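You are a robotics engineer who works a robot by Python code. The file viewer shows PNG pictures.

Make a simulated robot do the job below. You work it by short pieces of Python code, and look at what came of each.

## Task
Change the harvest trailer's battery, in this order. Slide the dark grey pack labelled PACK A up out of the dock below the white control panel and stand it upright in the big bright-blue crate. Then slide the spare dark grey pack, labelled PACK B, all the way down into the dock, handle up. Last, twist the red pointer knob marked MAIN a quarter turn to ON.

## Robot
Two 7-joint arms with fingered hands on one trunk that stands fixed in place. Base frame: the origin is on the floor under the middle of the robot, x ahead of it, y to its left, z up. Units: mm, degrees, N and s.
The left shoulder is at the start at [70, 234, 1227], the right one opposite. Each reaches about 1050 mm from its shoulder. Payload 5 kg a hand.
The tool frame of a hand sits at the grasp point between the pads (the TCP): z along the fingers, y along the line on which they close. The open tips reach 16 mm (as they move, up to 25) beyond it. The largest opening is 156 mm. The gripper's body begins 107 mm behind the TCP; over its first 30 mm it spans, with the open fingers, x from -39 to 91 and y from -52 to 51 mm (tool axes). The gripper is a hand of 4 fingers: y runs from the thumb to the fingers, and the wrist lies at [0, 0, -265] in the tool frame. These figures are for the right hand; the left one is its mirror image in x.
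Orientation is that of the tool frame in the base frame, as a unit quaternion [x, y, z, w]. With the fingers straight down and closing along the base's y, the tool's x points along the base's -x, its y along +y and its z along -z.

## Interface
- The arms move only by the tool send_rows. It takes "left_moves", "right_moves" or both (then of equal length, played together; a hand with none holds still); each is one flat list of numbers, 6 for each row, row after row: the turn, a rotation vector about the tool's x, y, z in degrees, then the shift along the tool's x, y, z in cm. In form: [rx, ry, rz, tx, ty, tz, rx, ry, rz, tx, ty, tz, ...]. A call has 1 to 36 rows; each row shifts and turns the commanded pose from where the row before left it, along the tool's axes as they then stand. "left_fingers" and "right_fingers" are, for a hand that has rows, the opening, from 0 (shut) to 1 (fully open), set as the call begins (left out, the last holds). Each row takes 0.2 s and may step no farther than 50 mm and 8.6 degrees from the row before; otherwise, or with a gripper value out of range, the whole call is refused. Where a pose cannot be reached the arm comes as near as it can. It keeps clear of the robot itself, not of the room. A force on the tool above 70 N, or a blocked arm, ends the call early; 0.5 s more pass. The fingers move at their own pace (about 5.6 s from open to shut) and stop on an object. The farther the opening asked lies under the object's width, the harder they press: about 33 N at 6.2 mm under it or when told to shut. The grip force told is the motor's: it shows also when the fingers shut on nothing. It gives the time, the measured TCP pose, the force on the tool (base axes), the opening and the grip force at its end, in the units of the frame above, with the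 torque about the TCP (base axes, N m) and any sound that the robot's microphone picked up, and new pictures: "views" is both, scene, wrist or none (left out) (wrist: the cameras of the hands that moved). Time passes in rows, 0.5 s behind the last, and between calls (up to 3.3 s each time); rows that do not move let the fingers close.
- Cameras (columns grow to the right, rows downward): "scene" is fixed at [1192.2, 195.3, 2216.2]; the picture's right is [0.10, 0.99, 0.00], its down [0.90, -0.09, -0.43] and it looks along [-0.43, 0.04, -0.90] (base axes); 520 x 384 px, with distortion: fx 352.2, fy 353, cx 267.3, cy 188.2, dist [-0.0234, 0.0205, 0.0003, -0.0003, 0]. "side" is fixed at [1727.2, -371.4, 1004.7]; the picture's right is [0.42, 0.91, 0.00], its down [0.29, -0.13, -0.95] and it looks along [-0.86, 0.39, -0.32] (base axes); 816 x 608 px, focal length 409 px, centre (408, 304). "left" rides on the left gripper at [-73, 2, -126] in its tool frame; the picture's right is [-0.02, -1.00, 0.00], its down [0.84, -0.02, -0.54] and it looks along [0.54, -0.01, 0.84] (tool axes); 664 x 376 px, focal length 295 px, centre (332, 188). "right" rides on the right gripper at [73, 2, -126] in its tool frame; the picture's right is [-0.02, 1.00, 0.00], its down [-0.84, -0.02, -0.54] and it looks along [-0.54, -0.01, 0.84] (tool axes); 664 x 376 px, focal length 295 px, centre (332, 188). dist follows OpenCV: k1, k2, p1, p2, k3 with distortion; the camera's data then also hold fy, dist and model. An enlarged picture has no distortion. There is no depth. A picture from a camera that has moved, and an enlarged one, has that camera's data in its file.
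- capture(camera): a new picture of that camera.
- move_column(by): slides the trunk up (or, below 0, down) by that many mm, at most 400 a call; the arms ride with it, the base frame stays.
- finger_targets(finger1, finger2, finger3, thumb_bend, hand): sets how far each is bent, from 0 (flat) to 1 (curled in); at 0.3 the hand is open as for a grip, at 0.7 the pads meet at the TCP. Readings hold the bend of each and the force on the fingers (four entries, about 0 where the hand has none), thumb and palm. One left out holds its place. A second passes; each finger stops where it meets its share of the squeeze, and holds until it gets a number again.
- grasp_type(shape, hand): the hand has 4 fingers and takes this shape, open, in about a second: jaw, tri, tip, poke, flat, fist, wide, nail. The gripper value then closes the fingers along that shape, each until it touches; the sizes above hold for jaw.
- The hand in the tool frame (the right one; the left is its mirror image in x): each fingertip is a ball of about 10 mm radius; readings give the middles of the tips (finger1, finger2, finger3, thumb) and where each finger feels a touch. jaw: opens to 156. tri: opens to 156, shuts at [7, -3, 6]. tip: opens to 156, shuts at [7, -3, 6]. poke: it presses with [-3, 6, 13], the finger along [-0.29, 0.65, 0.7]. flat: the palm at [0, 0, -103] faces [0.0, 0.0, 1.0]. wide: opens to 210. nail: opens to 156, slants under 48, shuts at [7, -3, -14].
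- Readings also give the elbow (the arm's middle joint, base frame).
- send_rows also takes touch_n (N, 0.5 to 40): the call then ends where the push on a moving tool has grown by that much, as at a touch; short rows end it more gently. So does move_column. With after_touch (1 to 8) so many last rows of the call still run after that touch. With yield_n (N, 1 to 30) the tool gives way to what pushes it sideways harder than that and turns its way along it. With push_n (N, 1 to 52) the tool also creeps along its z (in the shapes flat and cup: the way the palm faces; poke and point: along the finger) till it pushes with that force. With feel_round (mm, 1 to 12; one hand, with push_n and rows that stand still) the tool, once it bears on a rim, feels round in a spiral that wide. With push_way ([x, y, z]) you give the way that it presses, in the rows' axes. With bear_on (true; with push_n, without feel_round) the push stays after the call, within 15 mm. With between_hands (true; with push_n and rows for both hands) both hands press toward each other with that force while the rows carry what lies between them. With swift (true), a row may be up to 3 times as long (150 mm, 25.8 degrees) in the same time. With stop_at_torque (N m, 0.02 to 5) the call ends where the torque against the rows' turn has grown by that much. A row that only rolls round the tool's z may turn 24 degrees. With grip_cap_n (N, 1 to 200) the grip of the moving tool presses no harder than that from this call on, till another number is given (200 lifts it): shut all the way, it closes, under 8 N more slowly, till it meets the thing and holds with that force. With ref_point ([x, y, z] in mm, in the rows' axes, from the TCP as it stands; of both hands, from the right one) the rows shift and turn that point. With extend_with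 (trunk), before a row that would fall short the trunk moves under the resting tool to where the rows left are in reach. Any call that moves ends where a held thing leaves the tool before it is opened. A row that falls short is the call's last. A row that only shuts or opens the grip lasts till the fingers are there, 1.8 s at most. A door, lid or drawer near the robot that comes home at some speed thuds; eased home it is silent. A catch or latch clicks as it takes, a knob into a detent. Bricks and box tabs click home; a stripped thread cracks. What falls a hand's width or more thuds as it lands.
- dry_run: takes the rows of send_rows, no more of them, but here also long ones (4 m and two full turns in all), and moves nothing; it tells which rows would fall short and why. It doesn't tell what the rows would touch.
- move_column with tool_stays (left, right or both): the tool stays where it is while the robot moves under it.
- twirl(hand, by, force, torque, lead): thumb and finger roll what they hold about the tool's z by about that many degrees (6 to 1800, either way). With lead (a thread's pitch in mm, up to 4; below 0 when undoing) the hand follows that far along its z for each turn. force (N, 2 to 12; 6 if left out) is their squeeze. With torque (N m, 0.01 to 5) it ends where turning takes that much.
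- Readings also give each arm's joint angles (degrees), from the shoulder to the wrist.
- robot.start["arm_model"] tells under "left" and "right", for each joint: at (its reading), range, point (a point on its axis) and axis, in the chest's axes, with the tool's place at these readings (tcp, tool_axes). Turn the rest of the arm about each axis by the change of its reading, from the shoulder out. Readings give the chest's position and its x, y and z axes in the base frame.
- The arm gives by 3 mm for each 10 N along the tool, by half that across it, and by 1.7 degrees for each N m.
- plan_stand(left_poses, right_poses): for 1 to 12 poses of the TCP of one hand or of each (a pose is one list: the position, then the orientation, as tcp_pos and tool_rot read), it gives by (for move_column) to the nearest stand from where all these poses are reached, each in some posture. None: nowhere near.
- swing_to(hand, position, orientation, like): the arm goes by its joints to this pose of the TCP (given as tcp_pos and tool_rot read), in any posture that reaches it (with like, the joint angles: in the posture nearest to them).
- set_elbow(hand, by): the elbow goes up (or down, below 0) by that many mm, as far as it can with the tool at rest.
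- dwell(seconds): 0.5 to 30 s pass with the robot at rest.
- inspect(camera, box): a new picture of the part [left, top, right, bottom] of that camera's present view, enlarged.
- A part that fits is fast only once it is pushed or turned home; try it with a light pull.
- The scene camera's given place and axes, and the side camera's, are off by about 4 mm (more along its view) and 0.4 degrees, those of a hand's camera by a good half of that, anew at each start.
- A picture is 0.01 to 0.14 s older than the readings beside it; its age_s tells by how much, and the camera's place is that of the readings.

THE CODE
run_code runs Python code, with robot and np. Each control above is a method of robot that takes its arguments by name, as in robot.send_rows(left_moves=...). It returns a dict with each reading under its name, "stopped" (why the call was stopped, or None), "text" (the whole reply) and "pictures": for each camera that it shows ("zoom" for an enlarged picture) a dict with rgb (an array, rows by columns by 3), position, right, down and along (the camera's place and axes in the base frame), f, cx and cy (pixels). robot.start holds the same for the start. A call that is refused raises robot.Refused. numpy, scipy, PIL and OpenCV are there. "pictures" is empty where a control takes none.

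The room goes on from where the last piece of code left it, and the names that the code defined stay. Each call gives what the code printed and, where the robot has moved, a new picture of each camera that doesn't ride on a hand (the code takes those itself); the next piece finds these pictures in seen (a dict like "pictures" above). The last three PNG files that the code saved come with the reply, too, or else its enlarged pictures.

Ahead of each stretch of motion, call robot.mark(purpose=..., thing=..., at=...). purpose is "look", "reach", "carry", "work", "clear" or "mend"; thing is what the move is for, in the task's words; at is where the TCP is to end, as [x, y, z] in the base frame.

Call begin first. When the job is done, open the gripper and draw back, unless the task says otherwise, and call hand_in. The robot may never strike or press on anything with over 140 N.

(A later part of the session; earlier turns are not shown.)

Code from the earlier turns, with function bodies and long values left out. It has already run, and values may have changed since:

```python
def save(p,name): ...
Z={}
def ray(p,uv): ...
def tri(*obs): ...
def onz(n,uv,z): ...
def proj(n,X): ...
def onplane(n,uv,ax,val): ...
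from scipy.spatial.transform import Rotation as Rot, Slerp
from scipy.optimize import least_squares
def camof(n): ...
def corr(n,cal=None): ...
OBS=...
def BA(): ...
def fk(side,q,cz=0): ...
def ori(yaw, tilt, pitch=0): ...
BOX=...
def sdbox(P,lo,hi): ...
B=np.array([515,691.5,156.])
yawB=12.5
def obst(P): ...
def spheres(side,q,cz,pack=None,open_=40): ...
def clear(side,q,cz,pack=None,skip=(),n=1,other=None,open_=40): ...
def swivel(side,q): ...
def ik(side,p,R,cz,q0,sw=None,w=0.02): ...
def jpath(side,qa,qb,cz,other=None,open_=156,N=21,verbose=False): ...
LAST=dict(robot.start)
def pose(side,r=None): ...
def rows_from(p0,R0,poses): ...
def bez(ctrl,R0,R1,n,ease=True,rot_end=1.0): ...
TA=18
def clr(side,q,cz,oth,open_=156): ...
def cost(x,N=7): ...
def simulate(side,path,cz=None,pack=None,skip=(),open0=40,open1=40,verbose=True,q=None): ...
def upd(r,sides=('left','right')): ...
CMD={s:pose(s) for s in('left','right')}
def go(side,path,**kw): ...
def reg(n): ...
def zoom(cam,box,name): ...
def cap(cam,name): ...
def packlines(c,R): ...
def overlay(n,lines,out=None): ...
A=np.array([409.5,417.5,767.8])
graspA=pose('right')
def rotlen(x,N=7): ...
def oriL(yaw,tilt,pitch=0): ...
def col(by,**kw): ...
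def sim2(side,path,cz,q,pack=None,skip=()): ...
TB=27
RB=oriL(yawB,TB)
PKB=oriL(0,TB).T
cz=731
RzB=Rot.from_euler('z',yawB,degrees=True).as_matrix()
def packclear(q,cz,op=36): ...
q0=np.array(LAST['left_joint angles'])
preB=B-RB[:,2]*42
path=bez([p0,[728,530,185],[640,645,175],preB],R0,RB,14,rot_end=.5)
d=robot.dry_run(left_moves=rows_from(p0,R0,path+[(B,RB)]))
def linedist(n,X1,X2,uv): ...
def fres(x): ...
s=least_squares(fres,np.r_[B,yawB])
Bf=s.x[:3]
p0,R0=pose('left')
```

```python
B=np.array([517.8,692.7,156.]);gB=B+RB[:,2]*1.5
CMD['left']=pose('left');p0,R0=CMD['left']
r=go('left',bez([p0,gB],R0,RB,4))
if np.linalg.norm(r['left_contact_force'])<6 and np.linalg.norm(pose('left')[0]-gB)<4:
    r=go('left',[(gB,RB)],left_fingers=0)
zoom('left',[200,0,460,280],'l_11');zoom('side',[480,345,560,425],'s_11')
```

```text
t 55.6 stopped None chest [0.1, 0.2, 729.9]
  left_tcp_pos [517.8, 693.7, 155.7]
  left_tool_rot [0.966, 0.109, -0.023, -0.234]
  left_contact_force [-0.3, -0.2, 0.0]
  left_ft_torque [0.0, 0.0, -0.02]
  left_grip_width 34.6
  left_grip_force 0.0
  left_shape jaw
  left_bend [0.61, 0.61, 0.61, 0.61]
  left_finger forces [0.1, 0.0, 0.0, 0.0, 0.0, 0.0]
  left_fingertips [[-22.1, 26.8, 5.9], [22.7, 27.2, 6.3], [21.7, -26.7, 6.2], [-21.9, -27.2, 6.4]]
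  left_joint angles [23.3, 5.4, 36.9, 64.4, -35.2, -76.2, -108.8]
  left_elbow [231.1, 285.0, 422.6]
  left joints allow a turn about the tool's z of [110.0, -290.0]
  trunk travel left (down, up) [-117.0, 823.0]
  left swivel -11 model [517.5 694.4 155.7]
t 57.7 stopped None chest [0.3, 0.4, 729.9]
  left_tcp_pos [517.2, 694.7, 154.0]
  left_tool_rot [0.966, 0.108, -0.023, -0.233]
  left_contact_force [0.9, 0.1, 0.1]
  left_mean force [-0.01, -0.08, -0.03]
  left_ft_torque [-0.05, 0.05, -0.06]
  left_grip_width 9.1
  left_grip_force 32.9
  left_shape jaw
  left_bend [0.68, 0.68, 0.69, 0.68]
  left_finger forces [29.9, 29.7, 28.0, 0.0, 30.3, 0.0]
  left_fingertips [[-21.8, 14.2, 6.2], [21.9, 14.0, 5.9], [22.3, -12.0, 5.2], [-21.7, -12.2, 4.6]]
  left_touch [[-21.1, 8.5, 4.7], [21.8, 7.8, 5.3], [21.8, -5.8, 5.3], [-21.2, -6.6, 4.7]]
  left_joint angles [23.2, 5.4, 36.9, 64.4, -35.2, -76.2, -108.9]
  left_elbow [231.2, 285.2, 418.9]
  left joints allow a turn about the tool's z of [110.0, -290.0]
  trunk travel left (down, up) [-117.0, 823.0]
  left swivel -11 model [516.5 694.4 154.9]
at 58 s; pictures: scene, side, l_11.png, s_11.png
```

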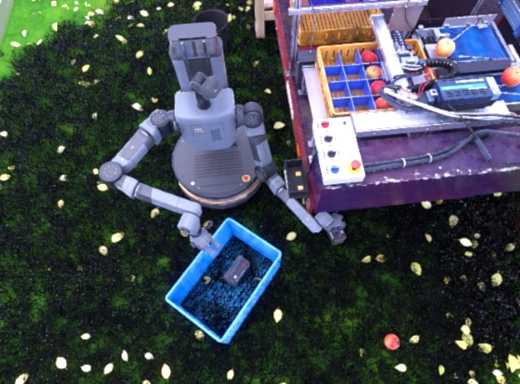

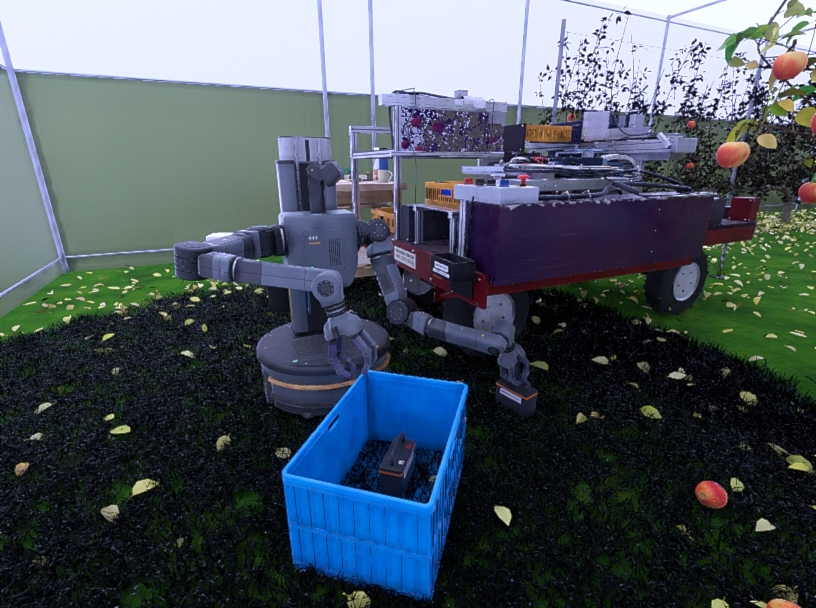

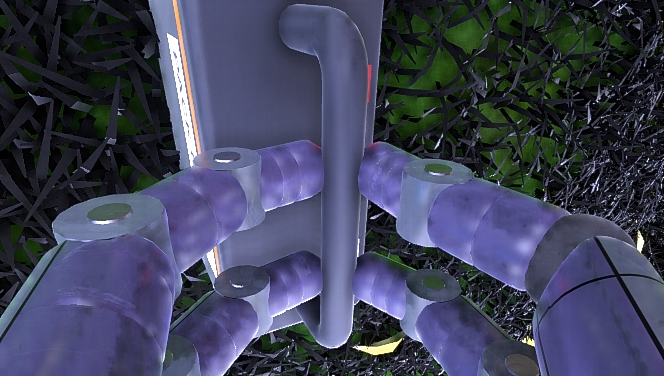

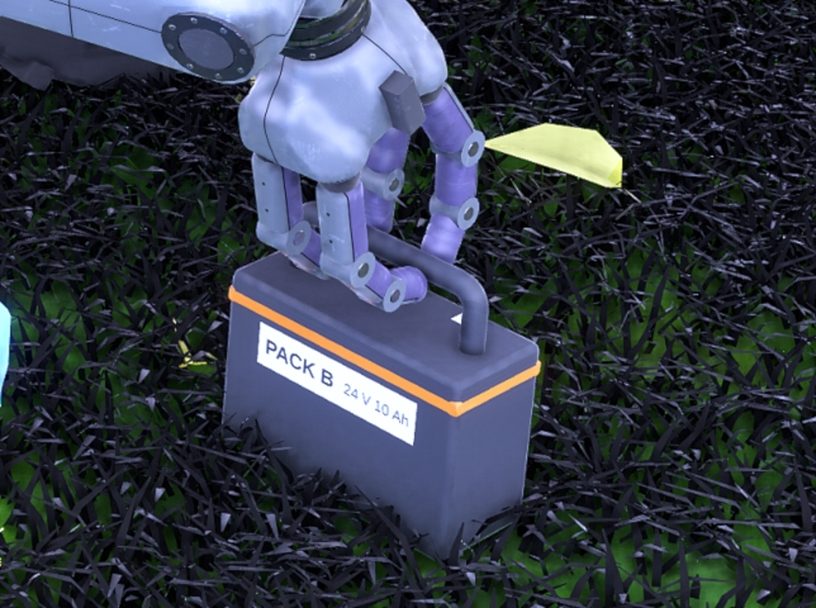

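```python
graspB=pose('left'); p0,R0=CMD['left']; q0=np.array(LAST['left_joint angles'])
E=np.array([728,468,255.]);RE=oriL(3,TB);RDk=oriL(0.3,TB)
SKG=(('pack','ground'),)
path1=[(p0+[0,0,8],R0),(p0+[0,0,20],R0)]+bez([p0+[0,0,20],p0+[10,-5,35],[640,640,180],[715,530,190],E],R0,RE,14)
print(simulate('left',path1,pack=PKB,skip=SKG,open0=10,open1=10))
qE,w=sim2('left',path1,730,q0,PKB,SKG)
print(min(clear('left',qE,z,PKB,SKG,open_=10)[0] for z in range(730,1450,20)))
pre=A+[0,0,95]
for cz2 in(1330,1380,1450):
    pE=E+[0,0,cz2-730]
    path2=bez([pE,[690,385,pE[2]],[450,385,885],pre],RE,RDk,12)
    q2,w=sim2('left',path2,cz2,qE,PKB)
    q3,w3=sim2('left',bez([pre,A],RDk,RDk,5),cz2,q2)
    print(cz2,w,q2.round(),round(swivel('left',q2)),w3,q3.round())
print(robot.dry_run(left_moves=rows_from(p0,R0,path1))['text'])
```

```text
0 [518. 693. 163.] 0 -12 [  24.    5.   37.   65.  -35.  -77. -110.] [(70, 'wrist', 'bed'), (70, 'wrist', 'endplate')]
1 [518. 693. 175.] 0 -12 [  24.    5.   37.   67.  -35.  -79. -111.] [(58, 'wrist', 'bed'), (61, 'wrist', 'endplate')]
2 [524. 691. 178.] 0 -12 [  24.    5.   36.   67.  -36.  -79. -110.] [(54, 'wrist', 'bed'), (56, 'wrist', 'endplate')]
3 [537. 684. 181.] 0 -12 [  25.    5.   36.   65.  -36.  -79. -110.] [(50, 'wrist', 'endplate'), (52, 'wrist', 'bed')]
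4 [556. 672. 183.] 0 -13 [  27.    5.   34.   63.  -37.  -79. -109.] [(43, 'wrist', 'endplate'), (53, 'wrist', 'bed')]
5 [582. 656. 185.] 0 -14 [  29.    4.   32.   60.  -38.  -79. -107.] [(41, 'wrist', 'endplate'), (60, 'wrist', 'bed')]
6 [606. 637. 187.] 0 -14 [  32.    4.   31.   57.  -38.  -79. -105.] [(46, 'wrist', 'endplate'), (69, 'wrist', 'bed')]
7 [628. 617. 189.] 0 -15 [  34.    3.   29.   54.  -39.  -79. -103.] [(56, 'wrist', 'endplate'), (81, 'wrist', 'bed')]
8 [650. 596. 193.] 0 -15 [  36.    3.   27.   52.  -40.  -79. -102.] [(69, 'wrist', 'endplate'), (71, 'fore', 'crate')]
9 [670. 574. 198.] 0 -16 [  38.    2.   26.   50.  -41.  -80. -100.] [(62, 'fore', 'crate'), (82, 'wrist', 'endplate')]
10 [688. 550. 205.] 0 -16 [ 40.   1.  24.  48. -42. -80. -99.] [(61, 'fore', 'crate'), (97, 'wrist', 'endplate')]
11 [703. 526. 215.] 0 -17 [ 41.  -1.  23.  47. -42. -81. -98.] [(68, 'fore', 'crate'), (102, 'elbow', 'dock')]
12 [716. 502. 228.] 0 -18 [ 42.  -3.  22.  47. -43. -82. -97.] [(62, 'hand', 'crate'), (106, 'elbow', 'dock')]
13 [723. 484. 240.] 0 -18 [ 43.  -4.  21.  48. -44. -84. -97.] [(55, 'hand', 'crate'), (112, 'elbow', 'dock')]
14 [727. 473. 250.] 0 -19 [ 43.  -5.  21.  49. -44. -85. -98.] [(53, 'hand', 'crate'), (116, 'elbow', 'dock')]
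15 [728. 468. 255.] 0 -19 [ 43.  -5.  21.  50. -44. -86. -98.] [(52, 'fing', 'crate'), (119, 'elbow', 'dock')]
(41, 'wrist', 'endplate')
(52, 'fing', 'crate')
1330 (21, 'tip', 'purple', 0) [ -10.  -22.   11.  120.  -45.  -93. -114.] -24 (21, 'tip', 'purple', 0) [ -13.  -21.   13.  109.  -43.  -82. -107.]
1380 (21, 'tip', 'purple', 0) [ -12.  -22.   13.  114.  -44.  -87. -111.] -25 (21, 'tip', 'purple', 0) [ -13.  -20.   15.  102.  -42.  -77. -103.]
1450 (21, 'tip', 'purple', 0) [ -12.  -22.   15.  105.  -44.  -79. -106.] -26 (21, 'tip', 'purple', 0) [-11. -19.  17.  91. -43. -69. -98.]
every row is in reach
left fingertips at the last pose, as now bent (base frame): [[706.0, 457.0, 243.0], [750.0, 460.0, 244.0], [748.0, 482.0, 256.0], [704.0, 480.0, 256.0]]
at 58 s; pictures: scene, side
```

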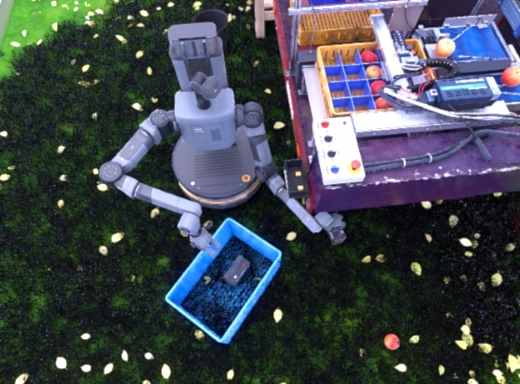

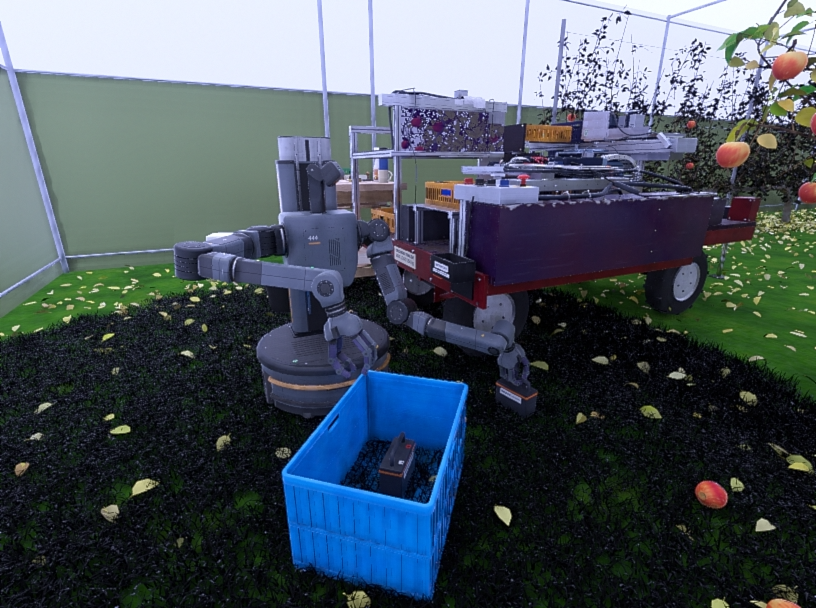

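```python
robot.mark(purpose='carry',thing='PACK B',at=A.tolist())
r=go('left',path1)
q=np.array(LAST['left_joint angles']);qR=np.array(LAST['right_joint angles'])
print(sorted(clear('left',q,z,PKB,SKG,open_=10,other=qR)[0] for z in range(730,1450,20))[:8])
zoom('left',[200,0,460,280],'l_12')
```

```text
t 61.9 stopped None chest [2.2, 0.5, 730.6]
  left_tcp_pos [727.4, 467.7, 254.7]
  left_tool_rot [0.972, 0.027, -0.006, -0.233]
  left_contact_force [0.7, -0.6, -20.4]
  left_ft_torque [-0.06, -0.03, 0.01]
  left_grip_width 8.9
  left_grip_force 33.2
  left_shape jaw
  left_bend [0.68, 0.68, 0.69, 0.68]
  left_finger forces [32.1, 31.4, 26.5, 0.0, 27.2, 0.0]
  left_fingertips [[-21.8, 14.2, 6.2], [22.4, 14.6, 6.1], [22.6, -11.5, 5.3], [-21.7, -12.2, 4.6]]
  left_touch [[-22.1, 8.6, 6.7], [22.1, 8.8, 5.9], [22.1, -5.0, 6.4], [-22.5, -5.3, 5.3]]
  left_joint angles [42.5, -5.6, 20.4, 50.5, -44.3, -86.0, -97.7]
  left_elbow [329.3, 211.4, 493.1]
  left joints allow a turn about the tool's z of [80.0, -270.0]
  trunk travel left (down, up) [-117.0, 823.0]
  left swivel -19 model [727.  466.8 257.4]
[(50, 'fing', 'crate'), (52, 'fing', 'crate'), (58, 'pack', 'purple'), (58, 'pack', 'purple'), (58, 'pack', 'purple'), (58, 'pack', 'purple'), (58, 'pack', 'purple'), (58, 'pack', 'purple')]
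at 62 s; pictures: scene, side, l_12.png
```

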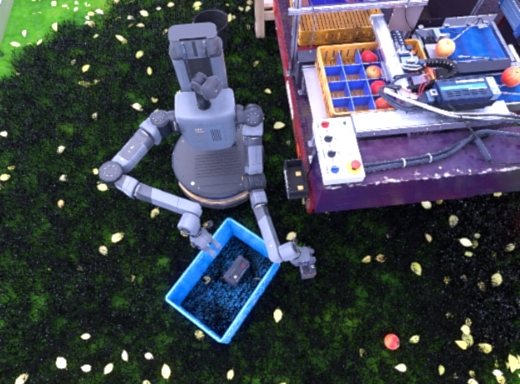

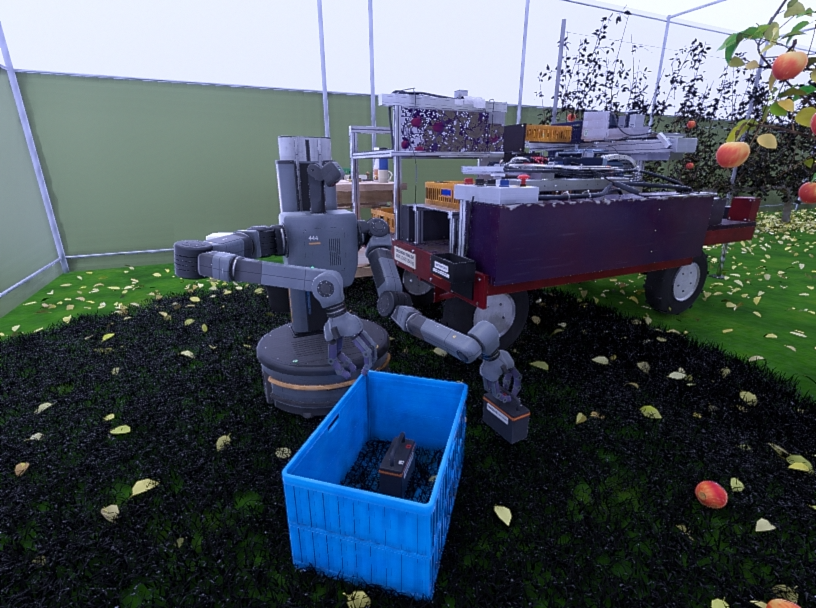

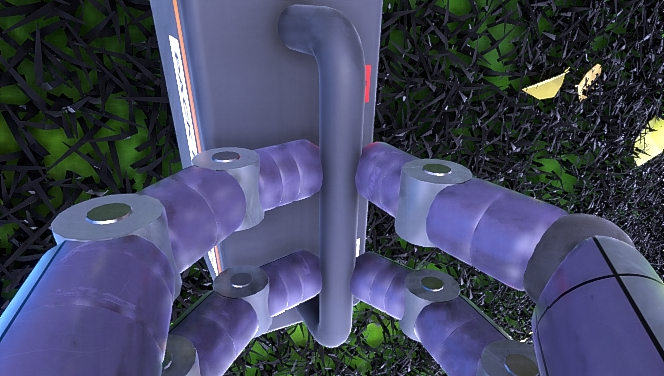

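```python
r=col(400)
if r['stopped'] is None: r=col(245)
p0,R0=pose('left');CMD['left']=(p0,R0)
pre=np.array([409.3,416,858.])
path2=bez([p0,[690,380,p0[2]],[440,380,875],pre],R0,RDk,14)
print(simulate('left',path2,pack=PKB,open0=10,open1=10))
print(robot.dry_run(left_moves=rows_from(p0,R0,path2+bez([pre,A-[0,0,15]],RDk,RDk,5)))['text'])
zoom('side',[470,170,570,270],'s_13')
```

```text
t 67.5 stopped None chest [1.6, 1.6, 1131.3]
  left_tcp_pos [728.7, 468.5, 653.4]
  left_tool_rot [0.972, 0.028, -0.006, -0.233]
  left_contact_force [-0.6, -0.4, -21.9]
  left_ft_torque [-0.05, -0.03, 0.0]
  left_grip_width 8.9
  left_grip_force 32.9
  left_shape jaw
  left_bend [0.68, 0.68, 0.69, 0.68]
  left_finger forces [32.1, 31.4, 26.5, 0.0, 27.2, 0.0]
  left_fingertips [[-21.8, 14.2, 6.2], [22.4, 14.6, 6.1], [22.6, -11.5, 5.3], [-21.7, -12.2, 4.6]]
  left_touch [[-22.6, 8.3, 6.6], [22.3, 8.9, 6.7], [21.8, -4.7, 6.1], [-22.5, -4.5, 5.0]]
  left_joint angles [42.4, -5.4, 20.1, 50.4, -43.9, -86.0, -97.6]
  left_elbow [331.1, 211.4, 889.4]
  right_tcp_pos [661.8, -46.8, 826.9]
  right_tool_rot [0.341, 0.927, 0.148, 0.053]
  right_contact_force [0.0, 0.0, 0.8]
  right_ft_torque [-0.03, 0.02, 0.01]
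  right_grip_width 40.3
  right_grip_force 0.1
  right_shape jaw
  right_bend [0.6, 0.6, 0.6, 0.6]
  right_finger forces [0.0, 0.0, 0.0, 0.1, 0.0, 0.1]
  right_fingertips [[22.1, 29.6, 6.7], [-22.3, 28.6, 5.9], [-21.8, -29.5, 7.0], [21.8, -28.9, 5.6]]
  right_joint angles [92.6, 44.0, -100.4, 110.1, 83.3, -63.8, 18.0]
  right_elbow [345.5, -454.5, 1134.9]
  trunk travel left (down, up) [-517.0, 423.0]
  left swivel -19 model [726.8 467.1 656.7]
  right swivel 96 model [660.  -49.5 828.4]
t 71.1 stopped None chest [2.9, 1.3, 1376.1]
  left_tcp_pos [730.4, 469.4, 899.0]
  left_tool_rot [0.972, 0.028, -0.006, -0.233]
  left_contact_force [0.1, 0.7, -20.6]
  left_ft_torque [-0.02, -0.06, 0.01]
  left_grip_width 8.9
  left_grip_force 32.7
  left_shape jaw
  left_bend [0.68, 0.68, 0.69, 0.68]
  left_finger forces [32.0, 31.4, 26.8, 0.1, 27.2, 0.0]
  left_fingertips [[-21.8, 14.2, 6.2], [22.4, 14.6, 6.1], [22.6, -11.5, 5.3], [-21.7, -12.2, 4.6]]
  left_touch [[-22.5, 8.6, 5.9], [22.2, 8.8, 6.2], [22.5, -5.1, 6.2], [-23.1, -4.7, 5.0]]
  left_joint angles [42.6, -5.4, 20.1, 50.3, -44.0, -86.0, -97.6]
  left_elbow [329.0, 208.2, 1139.8]
  right_tcp_pos [662.5, -48.2, 1070.5]
  right_tool_rot [0.341, 0.927, 0.148, 0.053]
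  right_contact_force [0.0, 0.5, -0.1]
  right_ft_torque [0.03, -0.01, 0.01]
  right_grip_width 40.3
  right_grip_force 0.1
  right_shape jaw
  right_bend [0.6, 0.6, 0.6, 0.6]
  right_finger forces [0.0, 0.0, 0.0, 0.0, 0.0, 0.0]
  right_fingertips [[22.1, 29.6, 6.7], [-22.3, 28.6, 5.9], [-21.8, -29.5, 7.0], [21.8, -28.9, 5.6]]
  right_joint angles [92.7, 44.0, -100.5, 110.2, 83.4, -63.8, 18.0]
  right_elbow [345.6, -455.0, 1383.3]
  trunk travel left (down, up) [-762.0, 178.0]
  left swivel -19 model [728.1 467.1 903.4]
  right swivel 96 model [ 659.1  -49.2 1073.1]
0 [727. 462. 899.] 0 -19 [ 42.  -6.  20.  50. -44. -86. -97.] [(58, 'pack', 'purple'), (75, 'pack', 'panel')]
1 [717. 450. 899.] 0 -20 [ 40.  -8.  20.  54. -45. -87. -98.] [(49, 'pack', 'purple'), (68, 'pack', 'panel')]
2 [699. 434. 897.] 0 -21 [ 36. -10.  19.  60. -46. -89. -99.] [(37, 'pack', 'purple'), (59, 'pack', 'panel')]
3 [670. 420. 895.] 0 -22 [  31.  -13.   19.   68.  -47.  -90. -100.] [(27, 'pack', 'purple'), (53, 'pack', 'panel')]
4 [640. 409. 893.] 0 -24 [  26.  -16.   18.   75.  -48.  -91. -102.] [(33, 'pack', 'purple'), (56, 'pack', 'panel')]
5 [609. 402. 890.] 0 -25 [  21.  -18.   17.   82.  -49.  -91. -104.] [(40, 'pack', 'purple'), (62, 'tip', 'panel')]
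6 [578. 397. 886.] 0 -27 [  16.  -20.   17.   88.  -50.  -91. -105.] [(42, 'pack', 'purple'), (51, 'pack', 'dock')]
7 [546. 394. 883.] 0 -28 [  11.  -22.   16.   94.  -50.  -91. -107.] [(45, 'pack', 'purple'), (46, 'pack', 'dock')]
8 [515. 393. 879.] 0 -27 [   5.  -22.   14.  100.  -49.  -91. -108.] [(42, 'pack', 'dock'), (44, 'pack', 'purple')]
9 [483. 395. 874.] 0 -27 [  -0.  -22.   13.  105.  -48.  -90. -108.] [(37, 'pack', 'dock'), (43, 'pack', 'purple')]
10 [452. 399. 869.] 0 -26 [  -6.  -22.   12.  109.  -47.  -90. -109.] [(32, 'pack', 'dock'), (39, 'pack', 'purple')]
11 [429. 405. 864.] 0 -26 [  -9.  -22.   11.  112.  -46.  -89. -109.] [(27, 'pack', 'dock'), (34, 'pack', 'purple')]
12 [415. 411. 860.] 0 -25 [ -12.  -22.   12.  114.  -45.  -88. -110.] [(23, 'pack', 'dock'), (27, 'pack', 'purple')]
13 [409. 416. 858.] 0 -25 [ -12.  -22.   12.  114.  -44.  -87. -110.] [(21, 'pack', 'dock'), (23, 'pack', 'purple')]
(21, 'pack', 'dock')
every row is in reach
left fingertips at the last pose, as now bent (base frame): [[385.0, 408.0, 741.0], [429.0, 407.0, 741.0], [429.0, 430.0, 754.0], [385.0, 431.0, 754.0]]
at 71 s; pictures: scene, side, s_13.png
```

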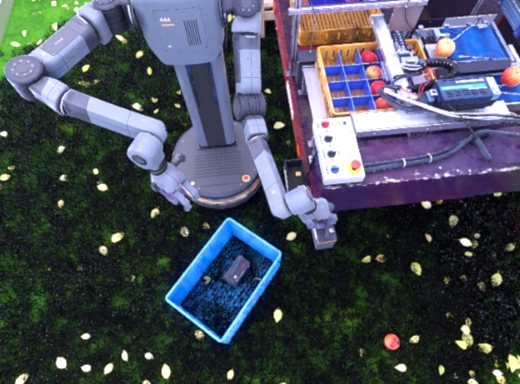

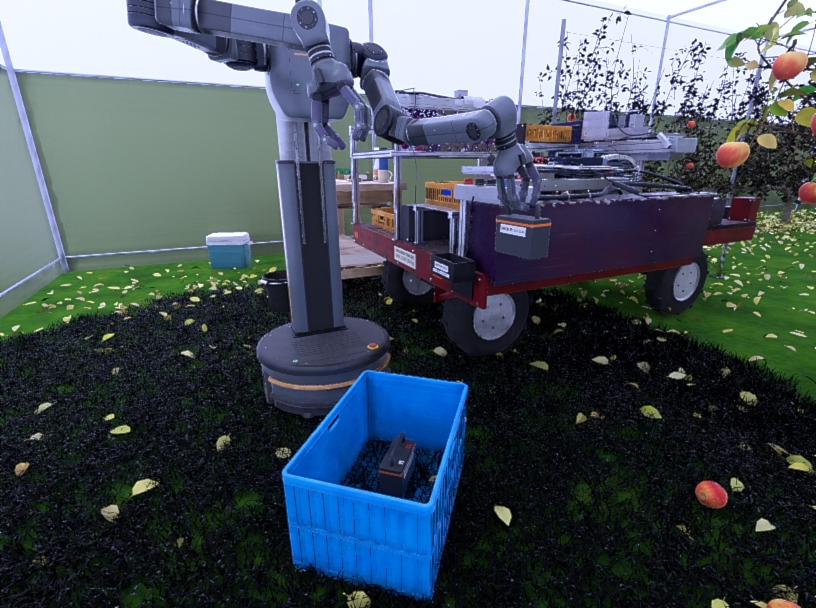

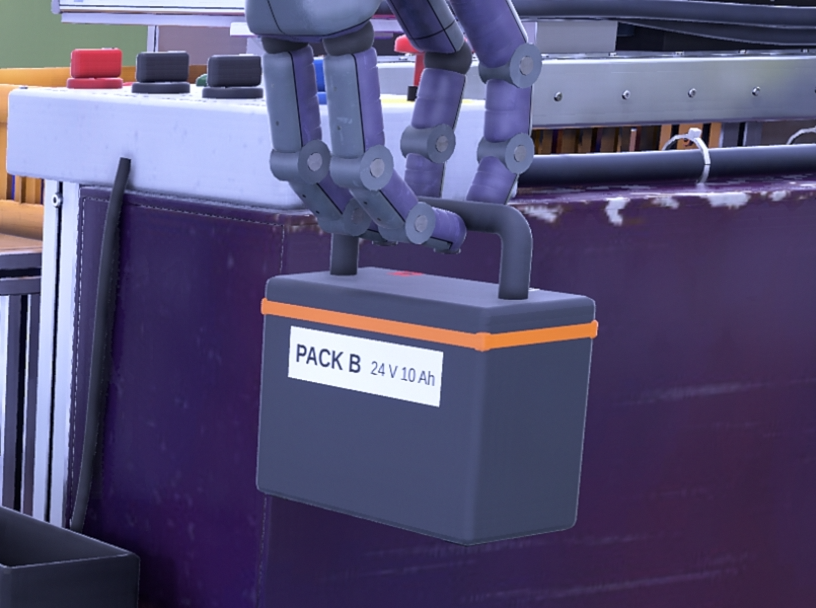

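```python
pre=np.array([410.5,417,862.])
path2=bez([p0,[720,365,p0[2]],[440,380,880],pre],R0,RDk,15)
print(simulate('left',path2,pack=PKB,open0=10,open1=10,verbose=False))
d=robot.dry_run(left_moves=rows_from(p0,R0,path2));assert 'every row is in reach' in d['text']
r=go('left',path2)
zoom('side',[425,200,485,285],'s_Bup');save(Z['s_Aup'],'s_Aup.png');zoom('scene',[270,150,330,205],'c_Bup')
```

```text
(22, 'pack', 'purple')
t 75.1 stopped None chest [0.8, 1.1, 1376.3]
  left_tcp_pos [405.5, 418.6, 863.1]
  left_tool_rot [0.972, -0.002, 0.001, -0.235]
  left_contact_force [0.3, 0.5, -19.7]
  left_ft_torque [-0.08, -0.05, 0.0]
  left_grip_width 8.6
  left_grip_force 33.1
  left_shape jaw
  left_bend [0.68, 0.68, 0.69, 0.68]
  left_finger forces [32.2, 31.4, 26.6, 0.1, 27.0, 0.0]
  left_fingertips [[-22.3, 15.9, 6.5], [22.4, 14.6, 6.1], [22.6, -11.5, 5.3], [-21.7, -12.2, 4.6]]
  left_touch [[-21.8, 9.6, 5.1], [21.9, 8.9, 5.5], [22.4, -4.3, 6.0], [-21.6, -4.6, 4.3]]
  left_joint angles [-17.4, -8.4, 4.1, 117.3, -33.9, -94.6, -101.0]
  left_elbow [-4.3, 185.0, 1032.4]
  left joints allow a turn about the tool's z of [140.0, 0.0]
  trunk travel left (down, up) [-762.0, 178.0]
  left swivel -9 model [403.9 416.4 864.9]
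at 75 s; pictures: scene, side, s_Bup.png, s_Aup.png, c_Bup.png
```

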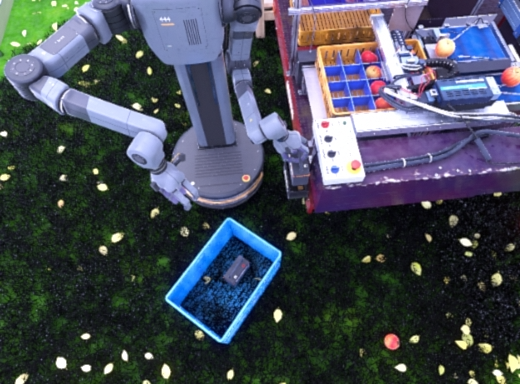

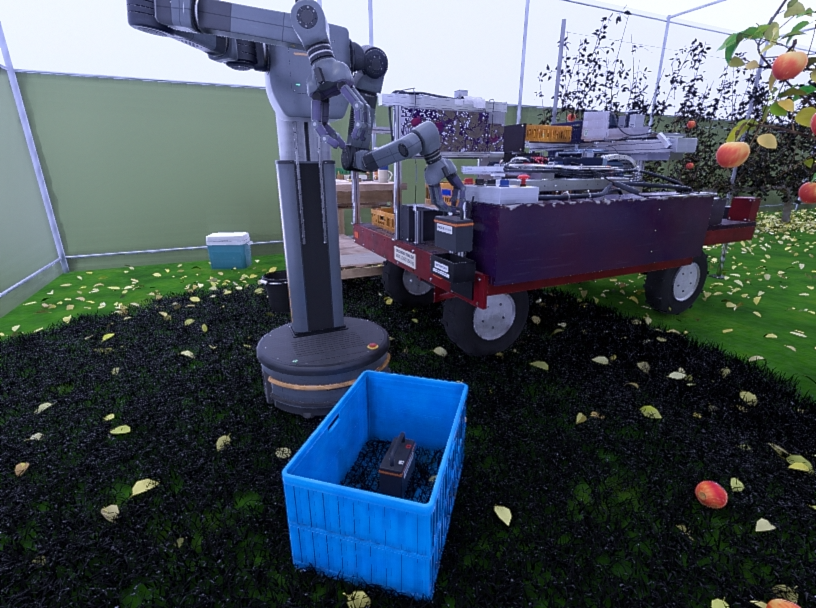

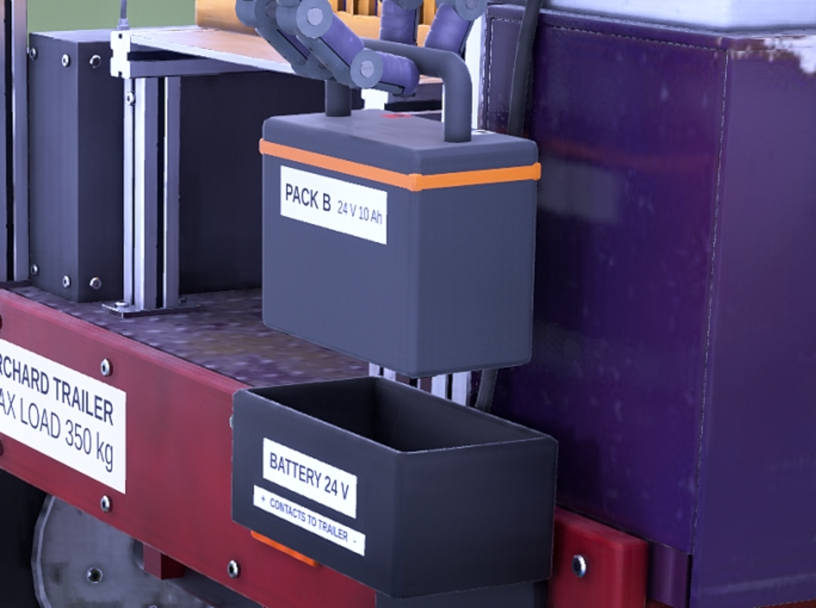

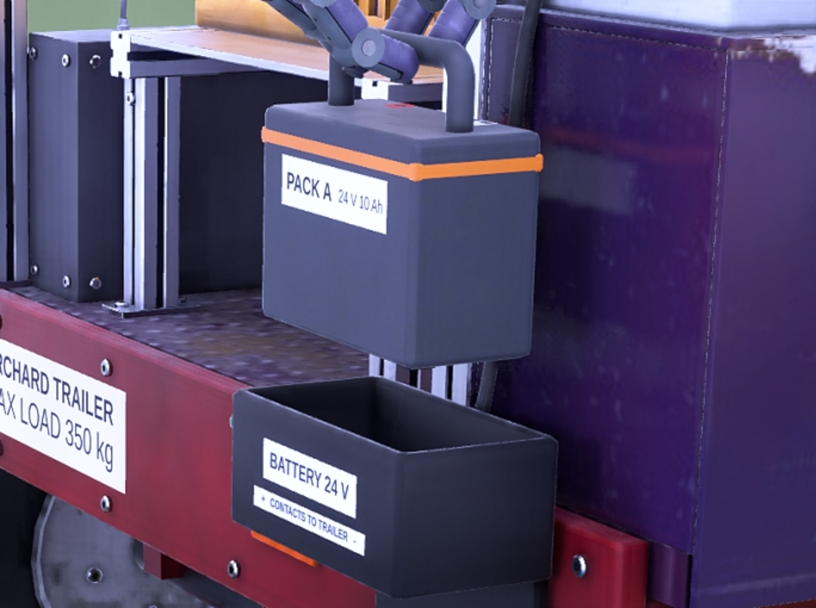

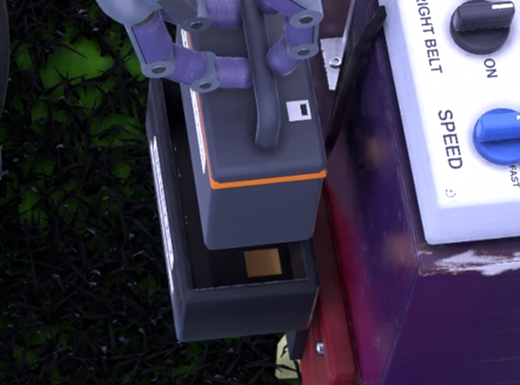

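```python
print('band nl',tri(('c_Bup',(215,185)),('s_Bup',(415,182))),tri(*OBS['Aband_nl'][:2]))
print('band nr',tri(('c_Bup',(325,174)),('s_Bup',(537,170))),tri(*OBS['Aband_nr']))
print('bottom nl',tri(('c_Bup',(208,249)),('s_Bup',(413,377))))
print('bottom nr',tri(('c_Bup',(310,239)),('s_Bup',(530,362))))
print('band fl',onplane('s_Bup',(262,146),0,328),onplane('s_A',(229,202),0,331.7))
print(tri(*OBS['dock_nl'][:2]),tri(*OBS['dock_nr']),tri(*OBS['dock_fl']))
print(Rot.from_matrix(pose('left')[1]@oriL(0,TB).T).as_euler('xyz',degrees=True), Rot.from_matrix(graspB[1]@oriL(0,TB).T).as_euler('xyz',degrees=True),Rot.from_matrix(graspA[1]@ori(0,TA).T).as_euler('xyz',degrees=True))
```

```text
band nl (array([481.6, 384.5, 809.7]), [0.5, 0.5]) (array([488.7, 380.8, 715. ]), [0.3, 0.3])
band nr (array([481.9, 455.2, 811.4]), [0.8, 0.8]) (array([488.5, 452.8, 715.3]), [0.7, 0.7])
bottom nl (array([480.7, 386.8, 712.7]), [0.2, 0.2])
bottom nr (array([481.3, 455.9, 714.5]), [0.1, 0.1])
band fl [328.  381.2 810.6] [331.7 380.1 715.6]
(array([496.5, 370.9, 677.7]), [1.9, 1.9]) (array([496. , 463.5, 676.3]), [0.5, 0.5]) (array([320.4, 370. , 676.8]), [0.4, 0.4])
[ 0.18324622 -0.05752417 -0.24969243] [ 0.08402755 -0.33771094 12.67715693] [-0.05521482 -0.16676383  0.32161856]
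at 75 s; pictures: none, as the robot has not moved
```

```python
p0,R0=pose('left');CMD['left']=(p0,R0)
R1=Rot.from_euler('xz',[-0.8,0.5],degrees=True).as_matrix()@R0
p1=p0+[5,-2.2,0]
path=[(p0+[2.5,-1.1,-5],R1),(p1+[0,0,-12],R1)]+[(p1+[0,0,-12-8*i],R1) for i in range(1,14)]
robot.mark(purpose='work',thing='PACK B',at=[410.5,416.5,766.])
r=go('left',path,touch_n=18)
zoom('side',[425,222,485,292],'s_Bin');zoom('scene',[270,150,330,205],'c_Bin')
```

```text
t 80.1 stopped stopped in row 14 (left hand): the force on the tool changed by as much as was asked; the commanded pose now lies on the row's line, as far along as the tool got chest [1.5, 1.7, 1377.5]
  left_tcp_pos [412.2, 414.7, 768.7]
  left_tool_rot [0.973, 0.003, 0.001, -0.232]
  left_contact_force [1.1, 0.3, -15.6]
  left_ft_torque [-0.06, -0.01, 0.0]
  left_grip_width 8.8
  left_grip_force 33.4
  left_shape jaw
  left_bend [0.68, 0.68, 0.69, 0.68]
  left_finger forces [32.1, 31.2, 27.5, 0.0, 29.1, 0.0]
  left_fingertips [[-22.6, 13.7, 4.9], [22.4, 14.6, 6.1], [22.4, -12.4, 5.3], [-21.7, -12.2, 4.6]]
  left_touch [[-21.8, 8.1, 6.5], [22.3, 9.4, 5.4], [22.6, -5.1, 5.7], [-21.9, -4.6, 5.3]]
  left_joint angles [-17.0, -7.7, 4.9, 104.2, -32.5, -84.0, -94.0]
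  left_elbow [-1.8, 191.6, 1035.3]
  left joints allow a turn about the tool's z of [140.0, 0.0]
  trunk travel left (down, up) [-762.0, 178.0]
  stopped in row 14 (left hand) the force on the tool changed by as much as was asked; the commanded pose now lies on the row's line, as far along as the tool got
  left swivel -9 model [411.2 413.2 770.3]
at 80 s; pictures: scene, side, s_Bin.png, c_Bin.png
```

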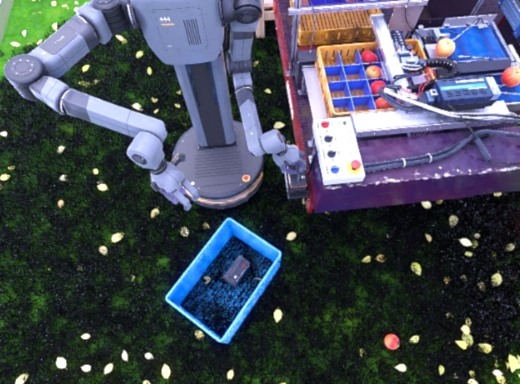

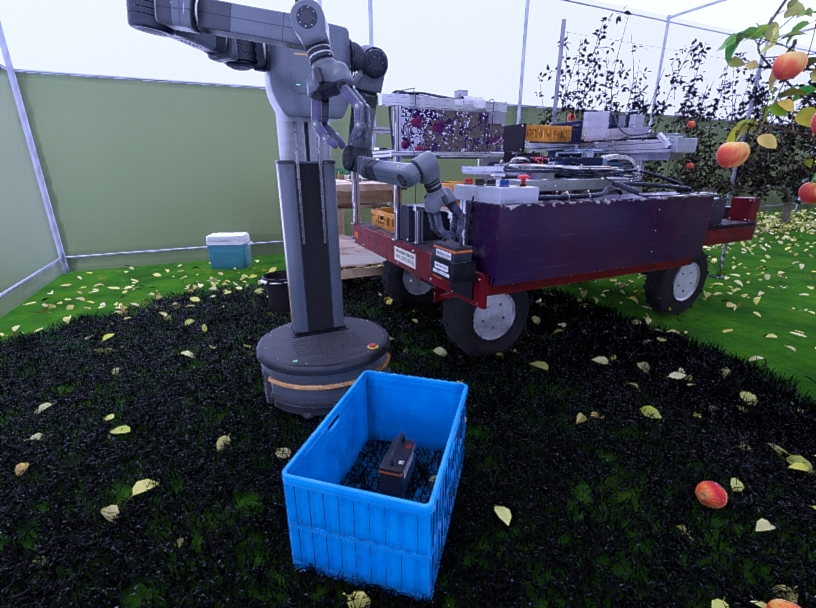

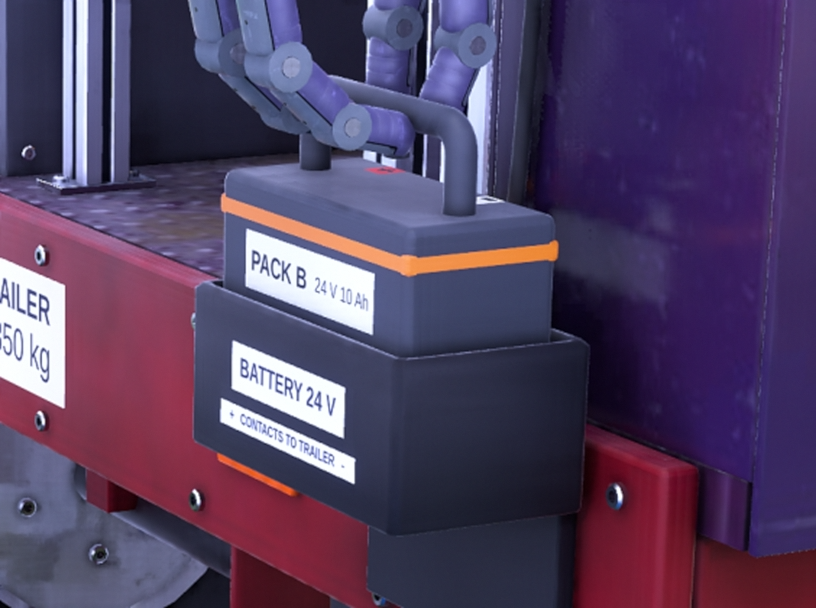

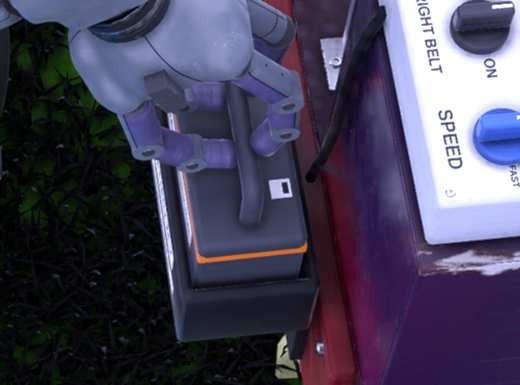

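```python
p0,R0=CMD['left']
r=go('left',[(p0-[0,0,4*i],R0) for i in(1,2,3)])
zoom('side',[425,222,485,292],'s_Bin2')
print('knob ends',onz('l_K',(243,256),962),onz('l_K',(376,256),962),'sides',onz('l_K',(310,268),961),onz('l_K',(310,209),945))
print('disc',onz('l_K',(238,210),944),onz('l_K',(373,210),944),onz('l_K',(305,275),945),onz('l_K',(305,151),939))
print('left belt',tri(('c_K',(250,250)),('s_K',(252,238))),'lamp',onz('c_K',(400,123),945))
K=np.array([309.5,539,962.])
for cz in(1377,1450,1520):
    for yaw in(90,45,0,-90,-135,-180):
        R=oriL(yaw,0);q,e=ik('left',K,R,cz,np.array([-17,15,30,120,-20,-100,-110+yaw if yaw>=0 else 250+yaw]),0)
        print(cz,yaw,round(e,1),round(swivel('left',q)),q.round(),clear('left',q,cz,None,[(a,b) for a in('tip','fing') for b in BOX]))
```

```text
t 81.0 stopped None chest [-0.4, -0.5, 1377.1]
  left_tcp_pos [411.5, 415.1, 766.1]
  left_tool_rot [0.972, 0.003, 0.001, -0.234]
  left_contact_force [-1.9, 0.6, 11.4]
  left_ft_torque [-0.02, 0.12, -0.07]
  left_grip_width 9.2
  left_grip_force 32.9
  left_shape jaw
  left_bend [0.68, 0.68, 0.69, 0.68]
  left_finger forces [30.8, 30.5, 31.6, 0.0, 34.9, 0.1]
  left_fingertips [[-22.6, 13.7, 4.9], [21.5, 14.2, 5.2], [22.4, -12.4, 5.3], [-21.7, -12.2, 4.6]]
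  left_touch [[-21.5, 8.5, 5.0], [22.1, 7.4, 5.4], [22.2, -5.6, 6.0], [-21.5, -5.9, 5.1]]
  left_joint angles [-16.9, -7.4, 4.8, 103.6, -32.7, -83.5, -93.6]
  left_elbow [0.7, 188.3, 1033.2]
  left joints allow a turn about the tool's z of [140.0, 0.0]
  trunk travel left (down, up) [-762.0, 178.0]
  left swivel -9 model [412.7 414.9 767.6]
knob ends [308.5 556.1 962. ] [309.4 521.7 962. ] sides [304.7 538.3 961. ] [313.4 537.6 945. ]
disc [312.  556.7 944. ] [313.  520.6 944. ] [292.7 537.1 945. ] [327.6 539.6 939. ]
left belt (array([384.2, 539.7, 962.7]), [0.2, 0.2]) lamp [312.4 625.1 945. ]
1377 90 1.9 32 [ -27.   18.   37.  132.   33. -114.  -14.] [(74, 'hand', 'knobs')]
1377 45 1.9 32 [ -27.   18.   37.  132.   33. -114.  -59.] [(74, 'hand', 'knobs')]
1377 0 1.9 32 [ -27.   18.   37.  132.   33. -114. -104.] [(74, 'hand', 'knobs')]
1377 -90 1.9 32 [ -27.   18.   37.  132.   33. -114.  166.] [(74, 'hand', 'knobs')]
1377 -135 1.9 32 [ -27.   18.   37.  132.   33. -114.  121.] [(74, 'hand', 'knobs')]
1377 -180 1.9 32 [ -27.   18.   37.  132.   33. -114.   76.] [(74, 'hand', 'knobs')]
1450 90 0.0 0 [  -7.   -6.   42.  121.    0. -112.  -42.] [(75, 'hand', 'knobs')]
1450 45 0.0 0 [  -7.   -6.   42.  121.    0. -112.  -87.] [(75, 'hand', 'knobs')]
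1450 0 0.0 0 [  -7.   -6.   42.  121.    0. -112. -132.] [(75, 'hand', 'knobs')]
1450 -90 0.0 0 [  -7.   -6.   42.  121.    0. -112.  138.] [(75, 'hand', 'knobs')]
1450 -135 0.0 0 [  -7.   -6.   42.  121.    0. -112.   93.] [(75, 'hand', 'knobs')]
1450 -180 0.0 0 [  -7.   -6.   42.  121.    0. -112.   48.] [(75, 'hand', 'knobs')]
1520 90 0.0 0 [  -9.   -8.   41.  114.    0. -102.  -42.] [(75, 'hand', 'knobs')]
1520 45 0.0 0 [  -9.   -8.   41.  114.    0. -102.  -87.] [(75, 'hand', 'knobs')]
1520 0 0.0 0 [  -9.   -8.   41.  114.    0. -102. -132.] [(75, 'hand', 'knobs')]
1520 -90 0.0 0 [  -9.   -8.   41.  114.    0. -102.  138.] [(75, 'hand', 'knobs')]
1520 -135 0.0 0 [  -9.   -8.   41.  114.    0. -102.   93.] [(75, 'hand', 'knobs')]
1520 -180 0.0 0 [  -9.   -8.   41.  114.    0. -102.   48.] [(75, 'hand', 'knobs')]
at 81 s; pictures: scene, side, s_Bin2.png
```

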